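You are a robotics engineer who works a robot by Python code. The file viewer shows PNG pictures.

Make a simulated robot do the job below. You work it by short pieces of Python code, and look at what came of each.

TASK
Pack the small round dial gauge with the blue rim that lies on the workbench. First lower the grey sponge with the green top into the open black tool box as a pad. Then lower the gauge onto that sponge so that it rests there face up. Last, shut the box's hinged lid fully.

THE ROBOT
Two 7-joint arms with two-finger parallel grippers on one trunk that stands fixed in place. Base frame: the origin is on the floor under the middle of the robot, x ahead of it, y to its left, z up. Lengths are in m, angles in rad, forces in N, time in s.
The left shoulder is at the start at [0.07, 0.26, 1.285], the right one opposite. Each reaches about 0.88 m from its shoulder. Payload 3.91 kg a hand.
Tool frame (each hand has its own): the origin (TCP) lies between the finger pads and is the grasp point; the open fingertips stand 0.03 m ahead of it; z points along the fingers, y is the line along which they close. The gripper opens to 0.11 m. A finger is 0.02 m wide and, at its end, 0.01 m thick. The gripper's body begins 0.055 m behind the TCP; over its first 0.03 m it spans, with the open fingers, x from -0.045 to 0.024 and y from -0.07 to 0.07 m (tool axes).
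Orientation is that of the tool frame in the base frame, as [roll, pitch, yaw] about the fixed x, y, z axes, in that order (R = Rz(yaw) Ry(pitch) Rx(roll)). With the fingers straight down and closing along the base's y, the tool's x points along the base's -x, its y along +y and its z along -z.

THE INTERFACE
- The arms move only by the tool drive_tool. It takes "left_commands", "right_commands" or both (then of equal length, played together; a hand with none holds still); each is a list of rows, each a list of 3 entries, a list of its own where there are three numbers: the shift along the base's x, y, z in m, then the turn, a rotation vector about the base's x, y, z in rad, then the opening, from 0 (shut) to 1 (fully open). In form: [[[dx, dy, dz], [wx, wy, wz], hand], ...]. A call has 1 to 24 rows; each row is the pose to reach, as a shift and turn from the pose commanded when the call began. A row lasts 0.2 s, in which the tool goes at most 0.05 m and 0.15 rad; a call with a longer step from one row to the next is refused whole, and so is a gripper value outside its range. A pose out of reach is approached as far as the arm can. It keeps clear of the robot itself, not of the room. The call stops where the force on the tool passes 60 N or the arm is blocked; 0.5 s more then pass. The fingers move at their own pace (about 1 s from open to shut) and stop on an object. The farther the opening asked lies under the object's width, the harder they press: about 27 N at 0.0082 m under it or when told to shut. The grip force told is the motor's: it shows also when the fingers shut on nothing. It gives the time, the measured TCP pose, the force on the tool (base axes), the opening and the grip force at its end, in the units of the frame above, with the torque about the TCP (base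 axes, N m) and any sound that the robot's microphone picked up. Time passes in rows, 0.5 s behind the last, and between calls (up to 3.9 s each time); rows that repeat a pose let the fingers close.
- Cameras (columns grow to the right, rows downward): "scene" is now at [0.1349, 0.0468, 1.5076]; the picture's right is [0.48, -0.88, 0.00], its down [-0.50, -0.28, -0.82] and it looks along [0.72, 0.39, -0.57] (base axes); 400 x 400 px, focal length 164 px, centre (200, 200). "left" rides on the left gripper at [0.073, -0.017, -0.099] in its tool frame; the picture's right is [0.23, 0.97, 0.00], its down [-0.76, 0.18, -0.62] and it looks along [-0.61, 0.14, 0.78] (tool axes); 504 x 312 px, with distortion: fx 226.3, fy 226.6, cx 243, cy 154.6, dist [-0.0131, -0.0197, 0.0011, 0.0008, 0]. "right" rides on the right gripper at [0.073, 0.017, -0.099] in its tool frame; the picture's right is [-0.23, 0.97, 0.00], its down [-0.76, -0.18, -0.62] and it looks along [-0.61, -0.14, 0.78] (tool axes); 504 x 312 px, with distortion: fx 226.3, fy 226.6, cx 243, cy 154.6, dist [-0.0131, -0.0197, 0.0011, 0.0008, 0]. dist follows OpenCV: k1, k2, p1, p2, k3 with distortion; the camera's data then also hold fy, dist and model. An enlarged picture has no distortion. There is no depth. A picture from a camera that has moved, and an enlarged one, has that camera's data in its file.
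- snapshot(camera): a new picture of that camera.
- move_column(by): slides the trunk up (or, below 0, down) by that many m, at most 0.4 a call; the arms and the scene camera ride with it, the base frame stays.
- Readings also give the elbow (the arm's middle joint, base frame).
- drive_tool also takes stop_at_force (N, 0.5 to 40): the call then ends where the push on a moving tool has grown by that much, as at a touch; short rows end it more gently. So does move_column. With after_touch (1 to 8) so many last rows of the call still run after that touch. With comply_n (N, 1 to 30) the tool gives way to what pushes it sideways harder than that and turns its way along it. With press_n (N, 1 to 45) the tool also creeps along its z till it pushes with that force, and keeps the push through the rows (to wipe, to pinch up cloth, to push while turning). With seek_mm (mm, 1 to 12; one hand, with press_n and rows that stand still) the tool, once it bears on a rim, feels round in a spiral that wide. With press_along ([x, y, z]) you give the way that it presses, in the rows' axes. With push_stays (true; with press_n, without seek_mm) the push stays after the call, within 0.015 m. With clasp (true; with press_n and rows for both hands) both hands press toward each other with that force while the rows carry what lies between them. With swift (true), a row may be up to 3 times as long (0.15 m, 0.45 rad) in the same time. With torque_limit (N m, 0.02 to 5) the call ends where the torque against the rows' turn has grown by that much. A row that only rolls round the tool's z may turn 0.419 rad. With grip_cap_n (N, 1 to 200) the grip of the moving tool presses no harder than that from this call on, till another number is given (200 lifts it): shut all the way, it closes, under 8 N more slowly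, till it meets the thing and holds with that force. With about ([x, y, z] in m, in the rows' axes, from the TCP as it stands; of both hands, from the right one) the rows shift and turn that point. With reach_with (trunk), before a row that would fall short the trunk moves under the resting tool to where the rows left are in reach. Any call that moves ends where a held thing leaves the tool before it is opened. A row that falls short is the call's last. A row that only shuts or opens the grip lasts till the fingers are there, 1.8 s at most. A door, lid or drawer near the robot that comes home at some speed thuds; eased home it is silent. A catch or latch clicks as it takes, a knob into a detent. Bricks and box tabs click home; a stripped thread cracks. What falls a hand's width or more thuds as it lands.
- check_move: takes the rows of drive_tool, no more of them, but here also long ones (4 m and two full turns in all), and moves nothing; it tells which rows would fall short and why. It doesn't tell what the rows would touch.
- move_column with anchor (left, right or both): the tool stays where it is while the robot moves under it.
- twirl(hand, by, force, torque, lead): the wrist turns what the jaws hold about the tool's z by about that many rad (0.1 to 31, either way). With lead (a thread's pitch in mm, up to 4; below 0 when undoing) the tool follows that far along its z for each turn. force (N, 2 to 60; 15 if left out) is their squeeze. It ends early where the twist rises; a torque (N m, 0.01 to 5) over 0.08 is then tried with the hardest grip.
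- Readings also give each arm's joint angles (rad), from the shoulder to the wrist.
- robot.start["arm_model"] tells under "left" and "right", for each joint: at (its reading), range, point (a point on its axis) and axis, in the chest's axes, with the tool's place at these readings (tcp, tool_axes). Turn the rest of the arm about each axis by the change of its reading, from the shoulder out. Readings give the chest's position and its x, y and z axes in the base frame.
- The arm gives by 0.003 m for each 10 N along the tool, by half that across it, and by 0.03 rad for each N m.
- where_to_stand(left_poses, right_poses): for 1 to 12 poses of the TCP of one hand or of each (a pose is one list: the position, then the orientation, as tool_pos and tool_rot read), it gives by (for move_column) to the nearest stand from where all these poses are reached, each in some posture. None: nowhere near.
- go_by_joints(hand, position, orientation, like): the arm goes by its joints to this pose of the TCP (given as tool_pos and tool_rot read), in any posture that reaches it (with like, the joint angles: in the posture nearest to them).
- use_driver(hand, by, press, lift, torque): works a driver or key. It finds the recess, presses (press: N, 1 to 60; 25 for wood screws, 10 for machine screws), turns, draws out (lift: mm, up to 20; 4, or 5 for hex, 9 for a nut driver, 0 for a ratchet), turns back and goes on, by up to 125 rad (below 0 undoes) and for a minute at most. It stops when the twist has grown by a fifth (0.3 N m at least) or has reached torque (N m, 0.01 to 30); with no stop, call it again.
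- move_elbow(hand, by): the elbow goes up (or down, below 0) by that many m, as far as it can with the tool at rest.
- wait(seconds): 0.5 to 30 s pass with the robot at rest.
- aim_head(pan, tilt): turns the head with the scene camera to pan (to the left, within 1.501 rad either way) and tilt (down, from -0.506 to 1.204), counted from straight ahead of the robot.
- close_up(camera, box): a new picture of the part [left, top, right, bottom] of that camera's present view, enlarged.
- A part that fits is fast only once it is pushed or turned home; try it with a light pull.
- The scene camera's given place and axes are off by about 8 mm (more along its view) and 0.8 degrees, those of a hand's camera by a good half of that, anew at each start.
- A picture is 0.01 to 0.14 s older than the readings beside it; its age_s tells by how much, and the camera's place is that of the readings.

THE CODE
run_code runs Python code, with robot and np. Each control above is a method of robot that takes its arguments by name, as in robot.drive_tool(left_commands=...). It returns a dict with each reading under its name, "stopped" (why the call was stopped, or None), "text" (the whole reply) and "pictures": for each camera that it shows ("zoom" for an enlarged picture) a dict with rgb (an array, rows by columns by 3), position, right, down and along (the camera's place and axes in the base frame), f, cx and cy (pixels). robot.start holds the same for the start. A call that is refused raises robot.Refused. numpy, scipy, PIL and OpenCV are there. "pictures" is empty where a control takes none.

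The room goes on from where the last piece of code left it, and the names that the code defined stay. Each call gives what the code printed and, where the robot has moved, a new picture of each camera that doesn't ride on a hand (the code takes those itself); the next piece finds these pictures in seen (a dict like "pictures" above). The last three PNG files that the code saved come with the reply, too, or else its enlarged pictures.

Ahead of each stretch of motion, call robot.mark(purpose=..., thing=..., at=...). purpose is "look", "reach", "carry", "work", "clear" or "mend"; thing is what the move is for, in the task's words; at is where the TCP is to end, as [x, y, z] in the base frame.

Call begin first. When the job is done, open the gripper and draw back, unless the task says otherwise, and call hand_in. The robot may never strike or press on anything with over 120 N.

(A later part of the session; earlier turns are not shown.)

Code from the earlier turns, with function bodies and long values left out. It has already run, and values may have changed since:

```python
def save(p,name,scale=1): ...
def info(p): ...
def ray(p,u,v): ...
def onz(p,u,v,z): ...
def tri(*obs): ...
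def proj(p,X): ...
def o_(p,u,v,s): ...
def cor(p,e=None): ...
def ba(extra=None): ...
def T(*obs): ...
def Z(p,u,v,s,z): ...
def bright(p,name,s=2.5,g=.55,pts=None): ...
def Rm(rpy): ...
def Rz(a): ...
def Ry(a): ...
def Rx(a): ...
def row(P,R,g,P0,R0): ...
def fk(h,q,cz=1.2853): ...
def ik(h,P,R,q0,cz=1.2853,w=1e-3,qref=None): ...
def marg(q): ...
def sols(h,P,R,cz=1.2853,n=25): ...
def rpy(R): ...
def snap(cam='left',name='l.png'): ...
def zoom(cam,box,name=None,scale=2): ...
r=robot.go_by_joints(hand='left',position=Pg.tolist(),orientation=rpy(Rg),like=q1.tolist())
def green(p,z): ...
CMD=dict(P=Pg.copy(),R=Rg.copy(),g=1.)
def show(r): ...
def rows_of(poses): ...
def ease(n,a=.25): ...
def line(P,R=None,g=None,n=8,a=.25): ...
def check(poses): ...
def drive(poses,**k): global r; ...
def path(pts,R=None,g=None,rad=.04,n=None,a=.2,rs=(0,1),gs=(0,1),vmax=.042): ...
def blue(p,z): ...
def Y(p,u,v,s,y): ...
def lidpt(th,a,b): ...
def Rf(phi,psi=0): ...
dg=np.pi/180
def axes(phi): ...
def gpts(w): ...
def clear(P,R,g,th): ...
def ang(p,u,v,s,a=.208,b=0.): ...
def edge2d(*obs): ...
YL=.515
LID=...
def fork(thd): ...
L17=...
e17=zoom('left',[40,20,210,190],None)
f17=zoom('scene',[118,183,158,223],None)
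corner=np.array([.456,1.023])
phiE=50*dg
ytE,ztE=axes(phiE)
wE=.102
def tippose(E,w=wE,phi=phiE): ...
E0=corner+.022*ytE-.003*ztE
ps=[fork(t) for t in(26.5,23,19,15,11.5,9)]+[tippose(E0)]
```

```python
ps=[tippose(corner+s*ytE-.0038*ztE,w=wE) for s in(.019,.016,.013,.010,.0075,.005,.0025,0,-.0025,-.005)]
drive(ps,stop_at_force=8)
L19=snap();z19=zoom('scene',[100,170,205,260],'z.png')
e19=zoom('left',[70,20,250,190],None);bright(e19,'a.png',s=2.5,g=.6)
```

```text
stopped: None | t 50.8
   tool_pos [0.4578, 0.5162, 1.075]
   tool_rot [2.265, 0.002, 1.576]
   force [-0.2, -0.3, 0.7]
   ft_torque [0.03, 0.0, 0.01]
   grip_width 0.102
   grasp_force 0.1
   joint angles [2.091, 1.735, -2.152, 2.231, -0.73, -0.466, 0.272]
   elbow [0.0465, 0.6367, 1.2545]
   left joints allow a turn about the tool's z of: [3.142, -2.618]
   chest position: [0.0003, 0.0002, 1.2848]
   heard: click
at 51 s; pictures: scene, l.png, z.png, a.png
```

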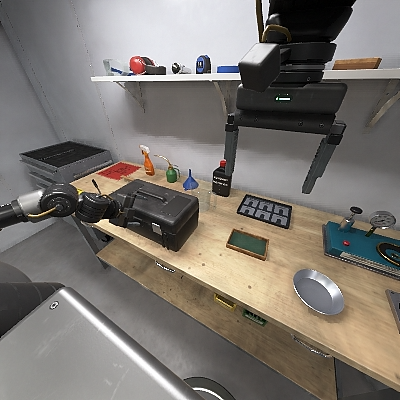

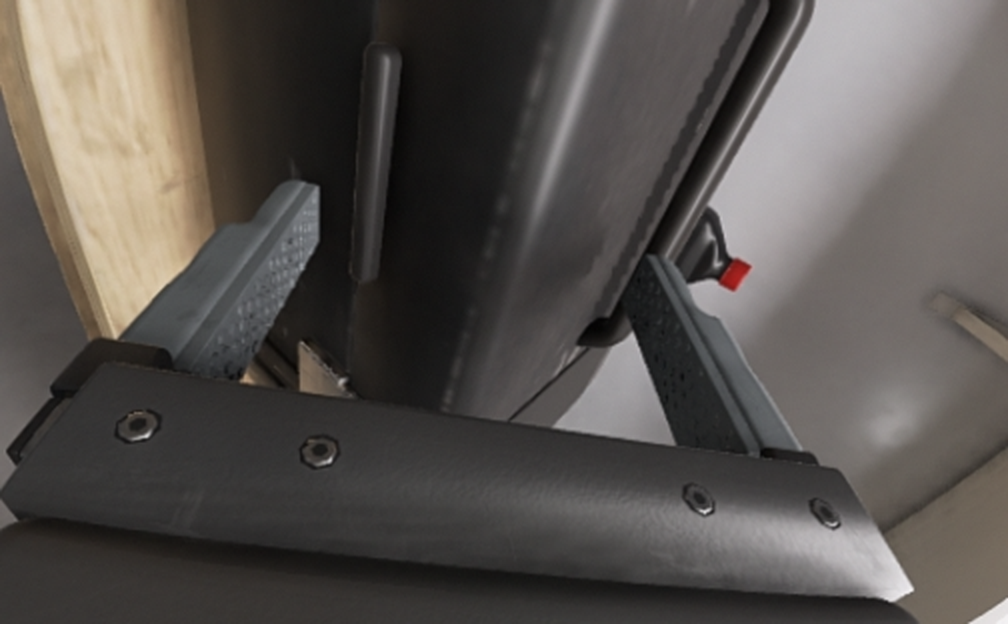

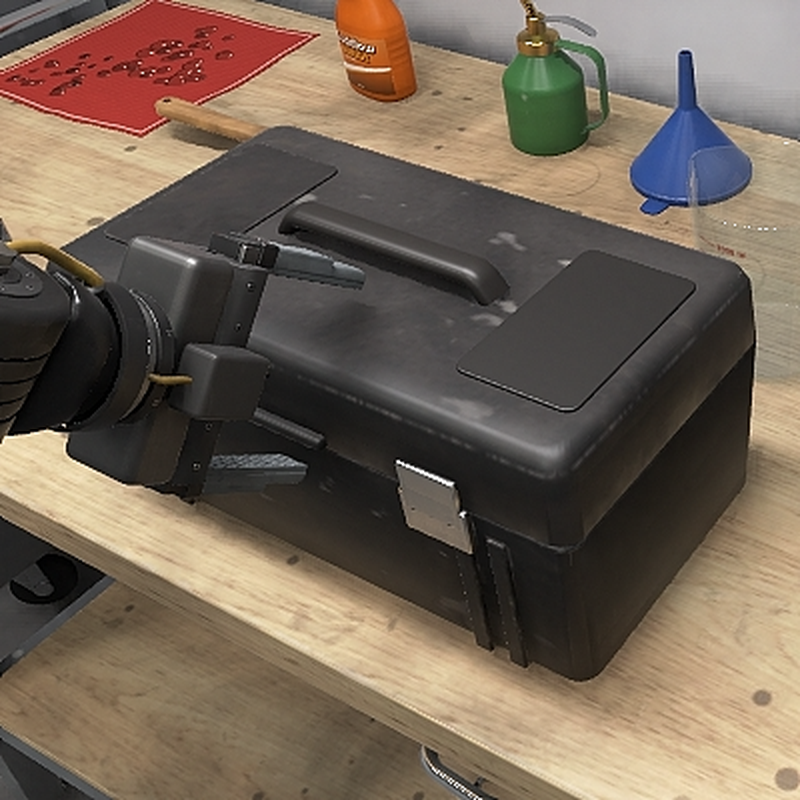

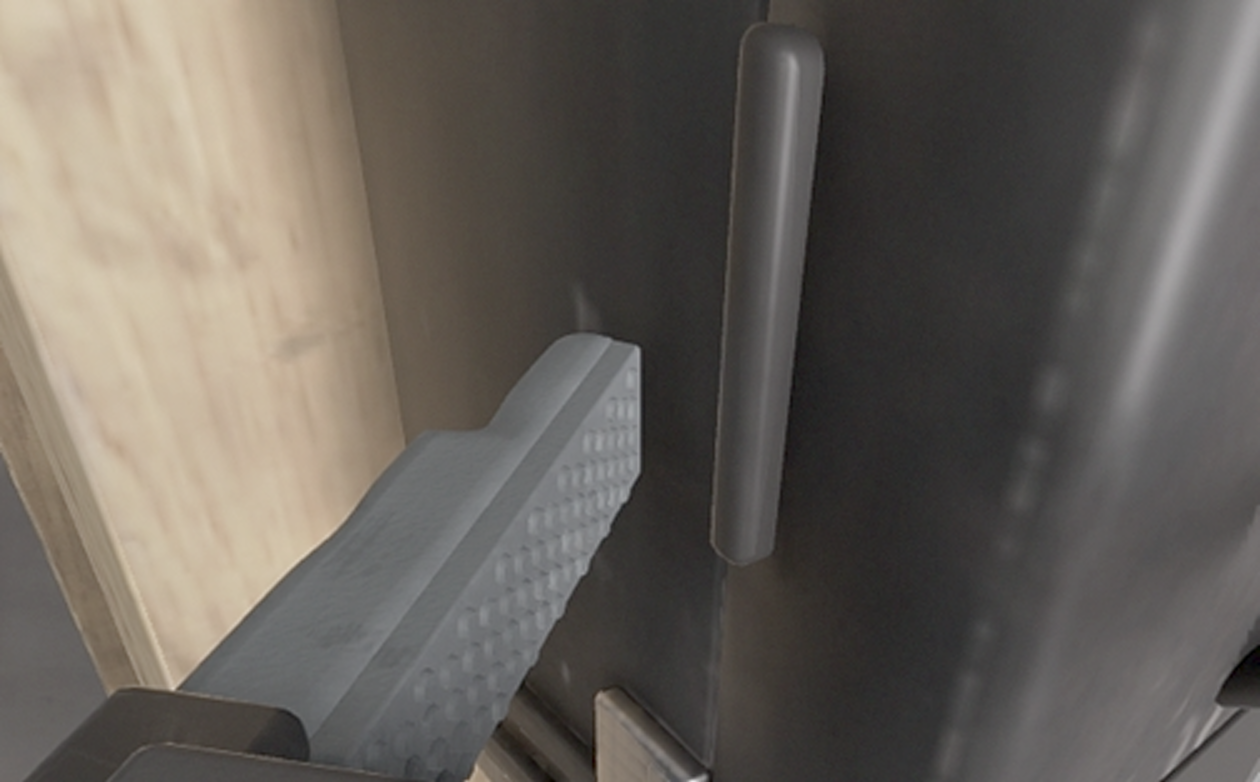

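```python
c19=zoom('scene',[148,203,204,259],None);bright(c19,'a.png',s=2.4,g=.55)
print(ang(e19,722,650,2.5,a=.209))
ps=line(CMD['P']+np.array([-.075,0,.125]),n=6,a=.3)
print([round(clear(P,R,g,0)) for P,R,g in ps]);check(ps)
```

```text
[np.float64(0.4), np.float64(-80.9)]
[6, 24, 44, 70, 96, 105]
every row is in reach
at 51 s; pictures: scene, a.png
```

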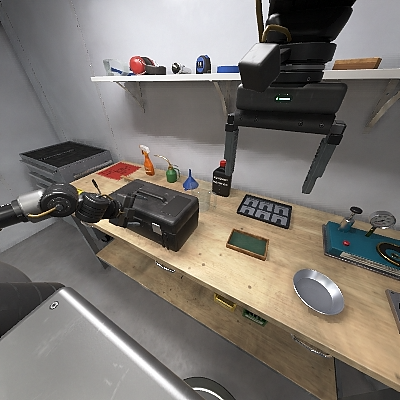

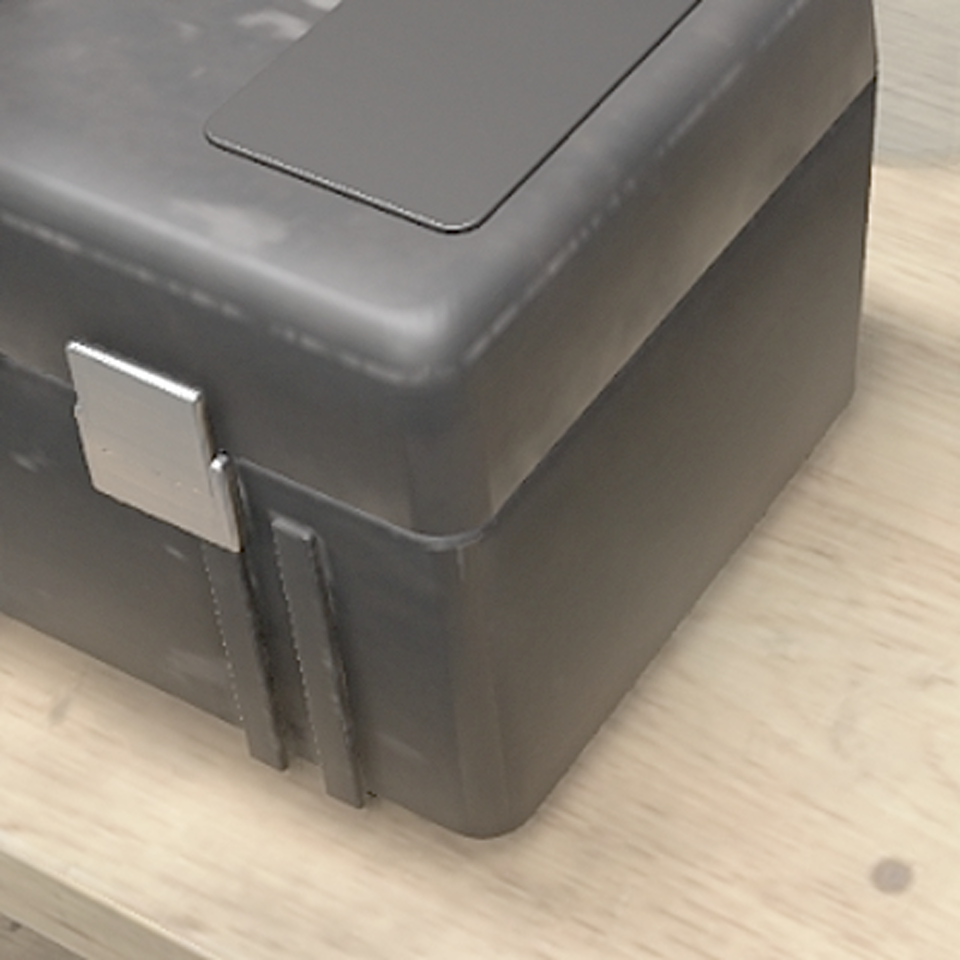

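```python
ps=path([CMD['P']+np.array([-.04,0,.022]),CMD['P']+np.array([-.08,0,.125])],g=1.,rad=.04,n=7,a=.3,gs=(0,.5))
if check(ps):
    robot.mark(purpose='clear',thing="the box's hinged lid",at=ps[-1][0].tolist())
    drive(ps);L20=snap();z20=zoom('scene',[100,130,290,320],'z.png',2.4)
```

```text
every row is in reach
stopped: None | t 52.7
   tool_pos [0.3771, 0.5154, 1.1998]
   tool_rot [2.266, 0.001, 1.576]
   force [0.3, 0.5, 0.7]
   ft_torque [0.03, 0.01, 0.0]
   grip_width 0.1092
   grasp_force 0.0
   joint angles [2.059, 1.834, -1.417, 2.464, -1.356, -0.11, 0.63]
   elbow [0.0056, 0.6358, 1.2552]
   left joints allow a turn about the tool's z of: [3.491, -2.269]
   chest position: [0.0007, 0.0002, 1.2847]
at 53 s; pictures: scene, l.png, z.png
```

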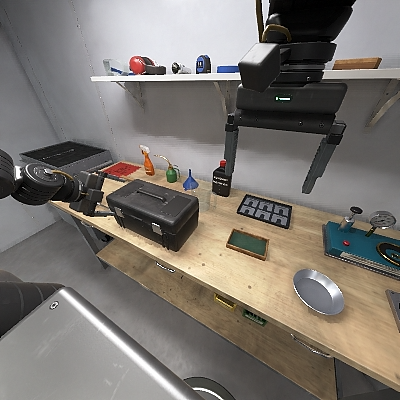

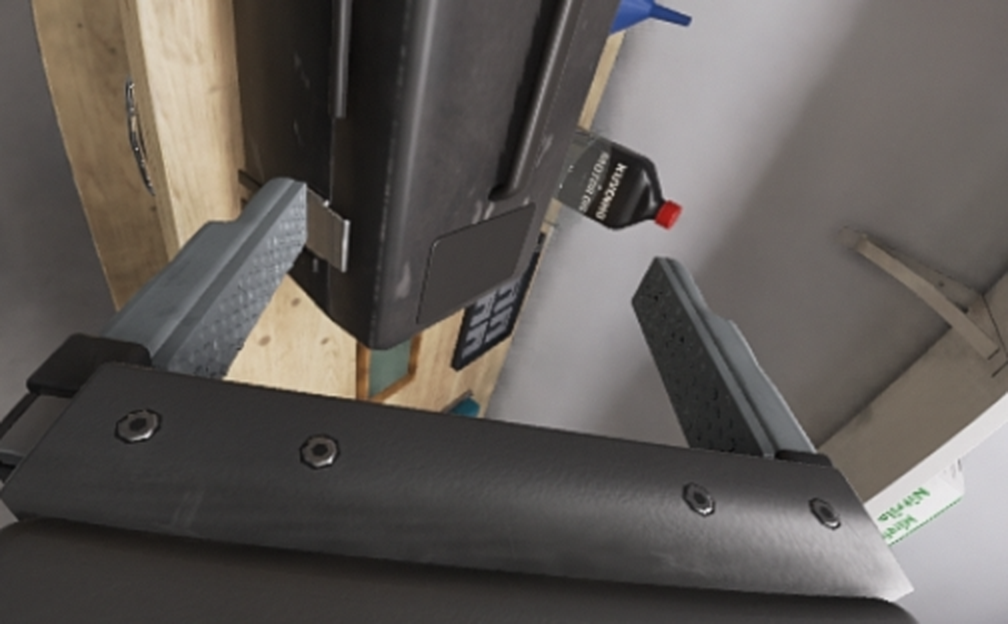

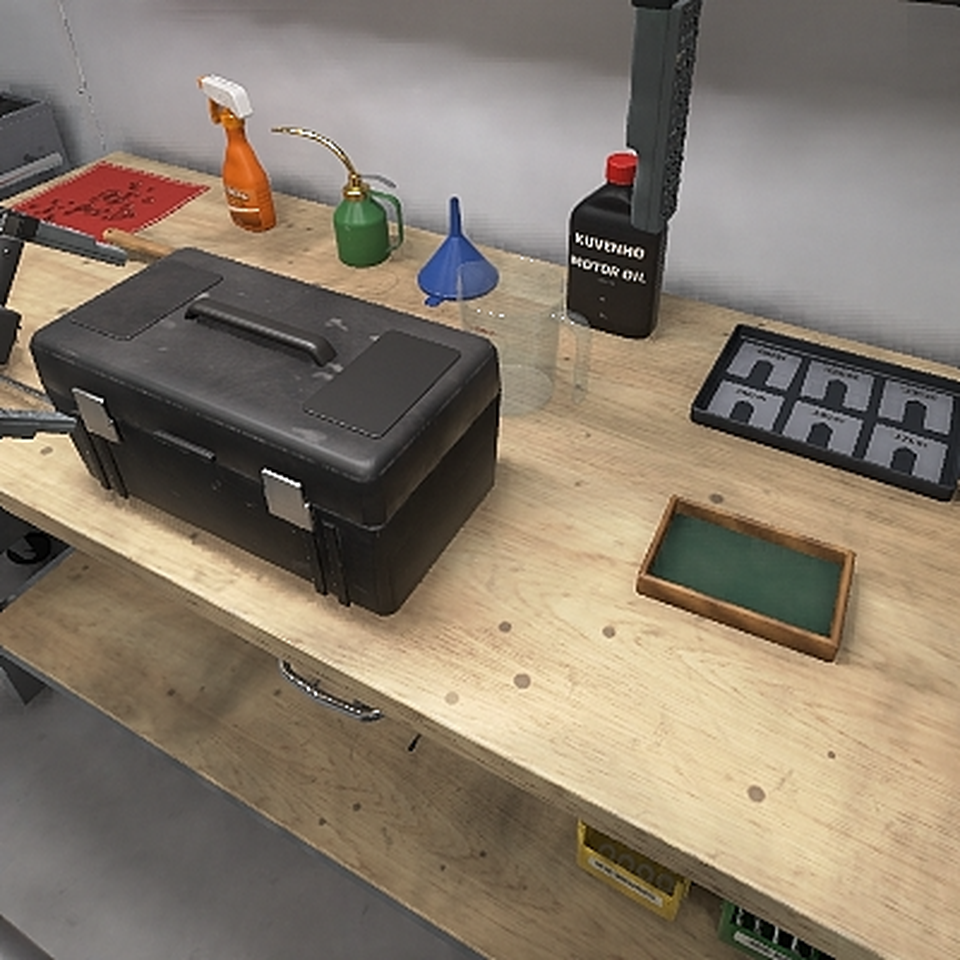

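Request:
hand_in()

```text
Handed in.
```

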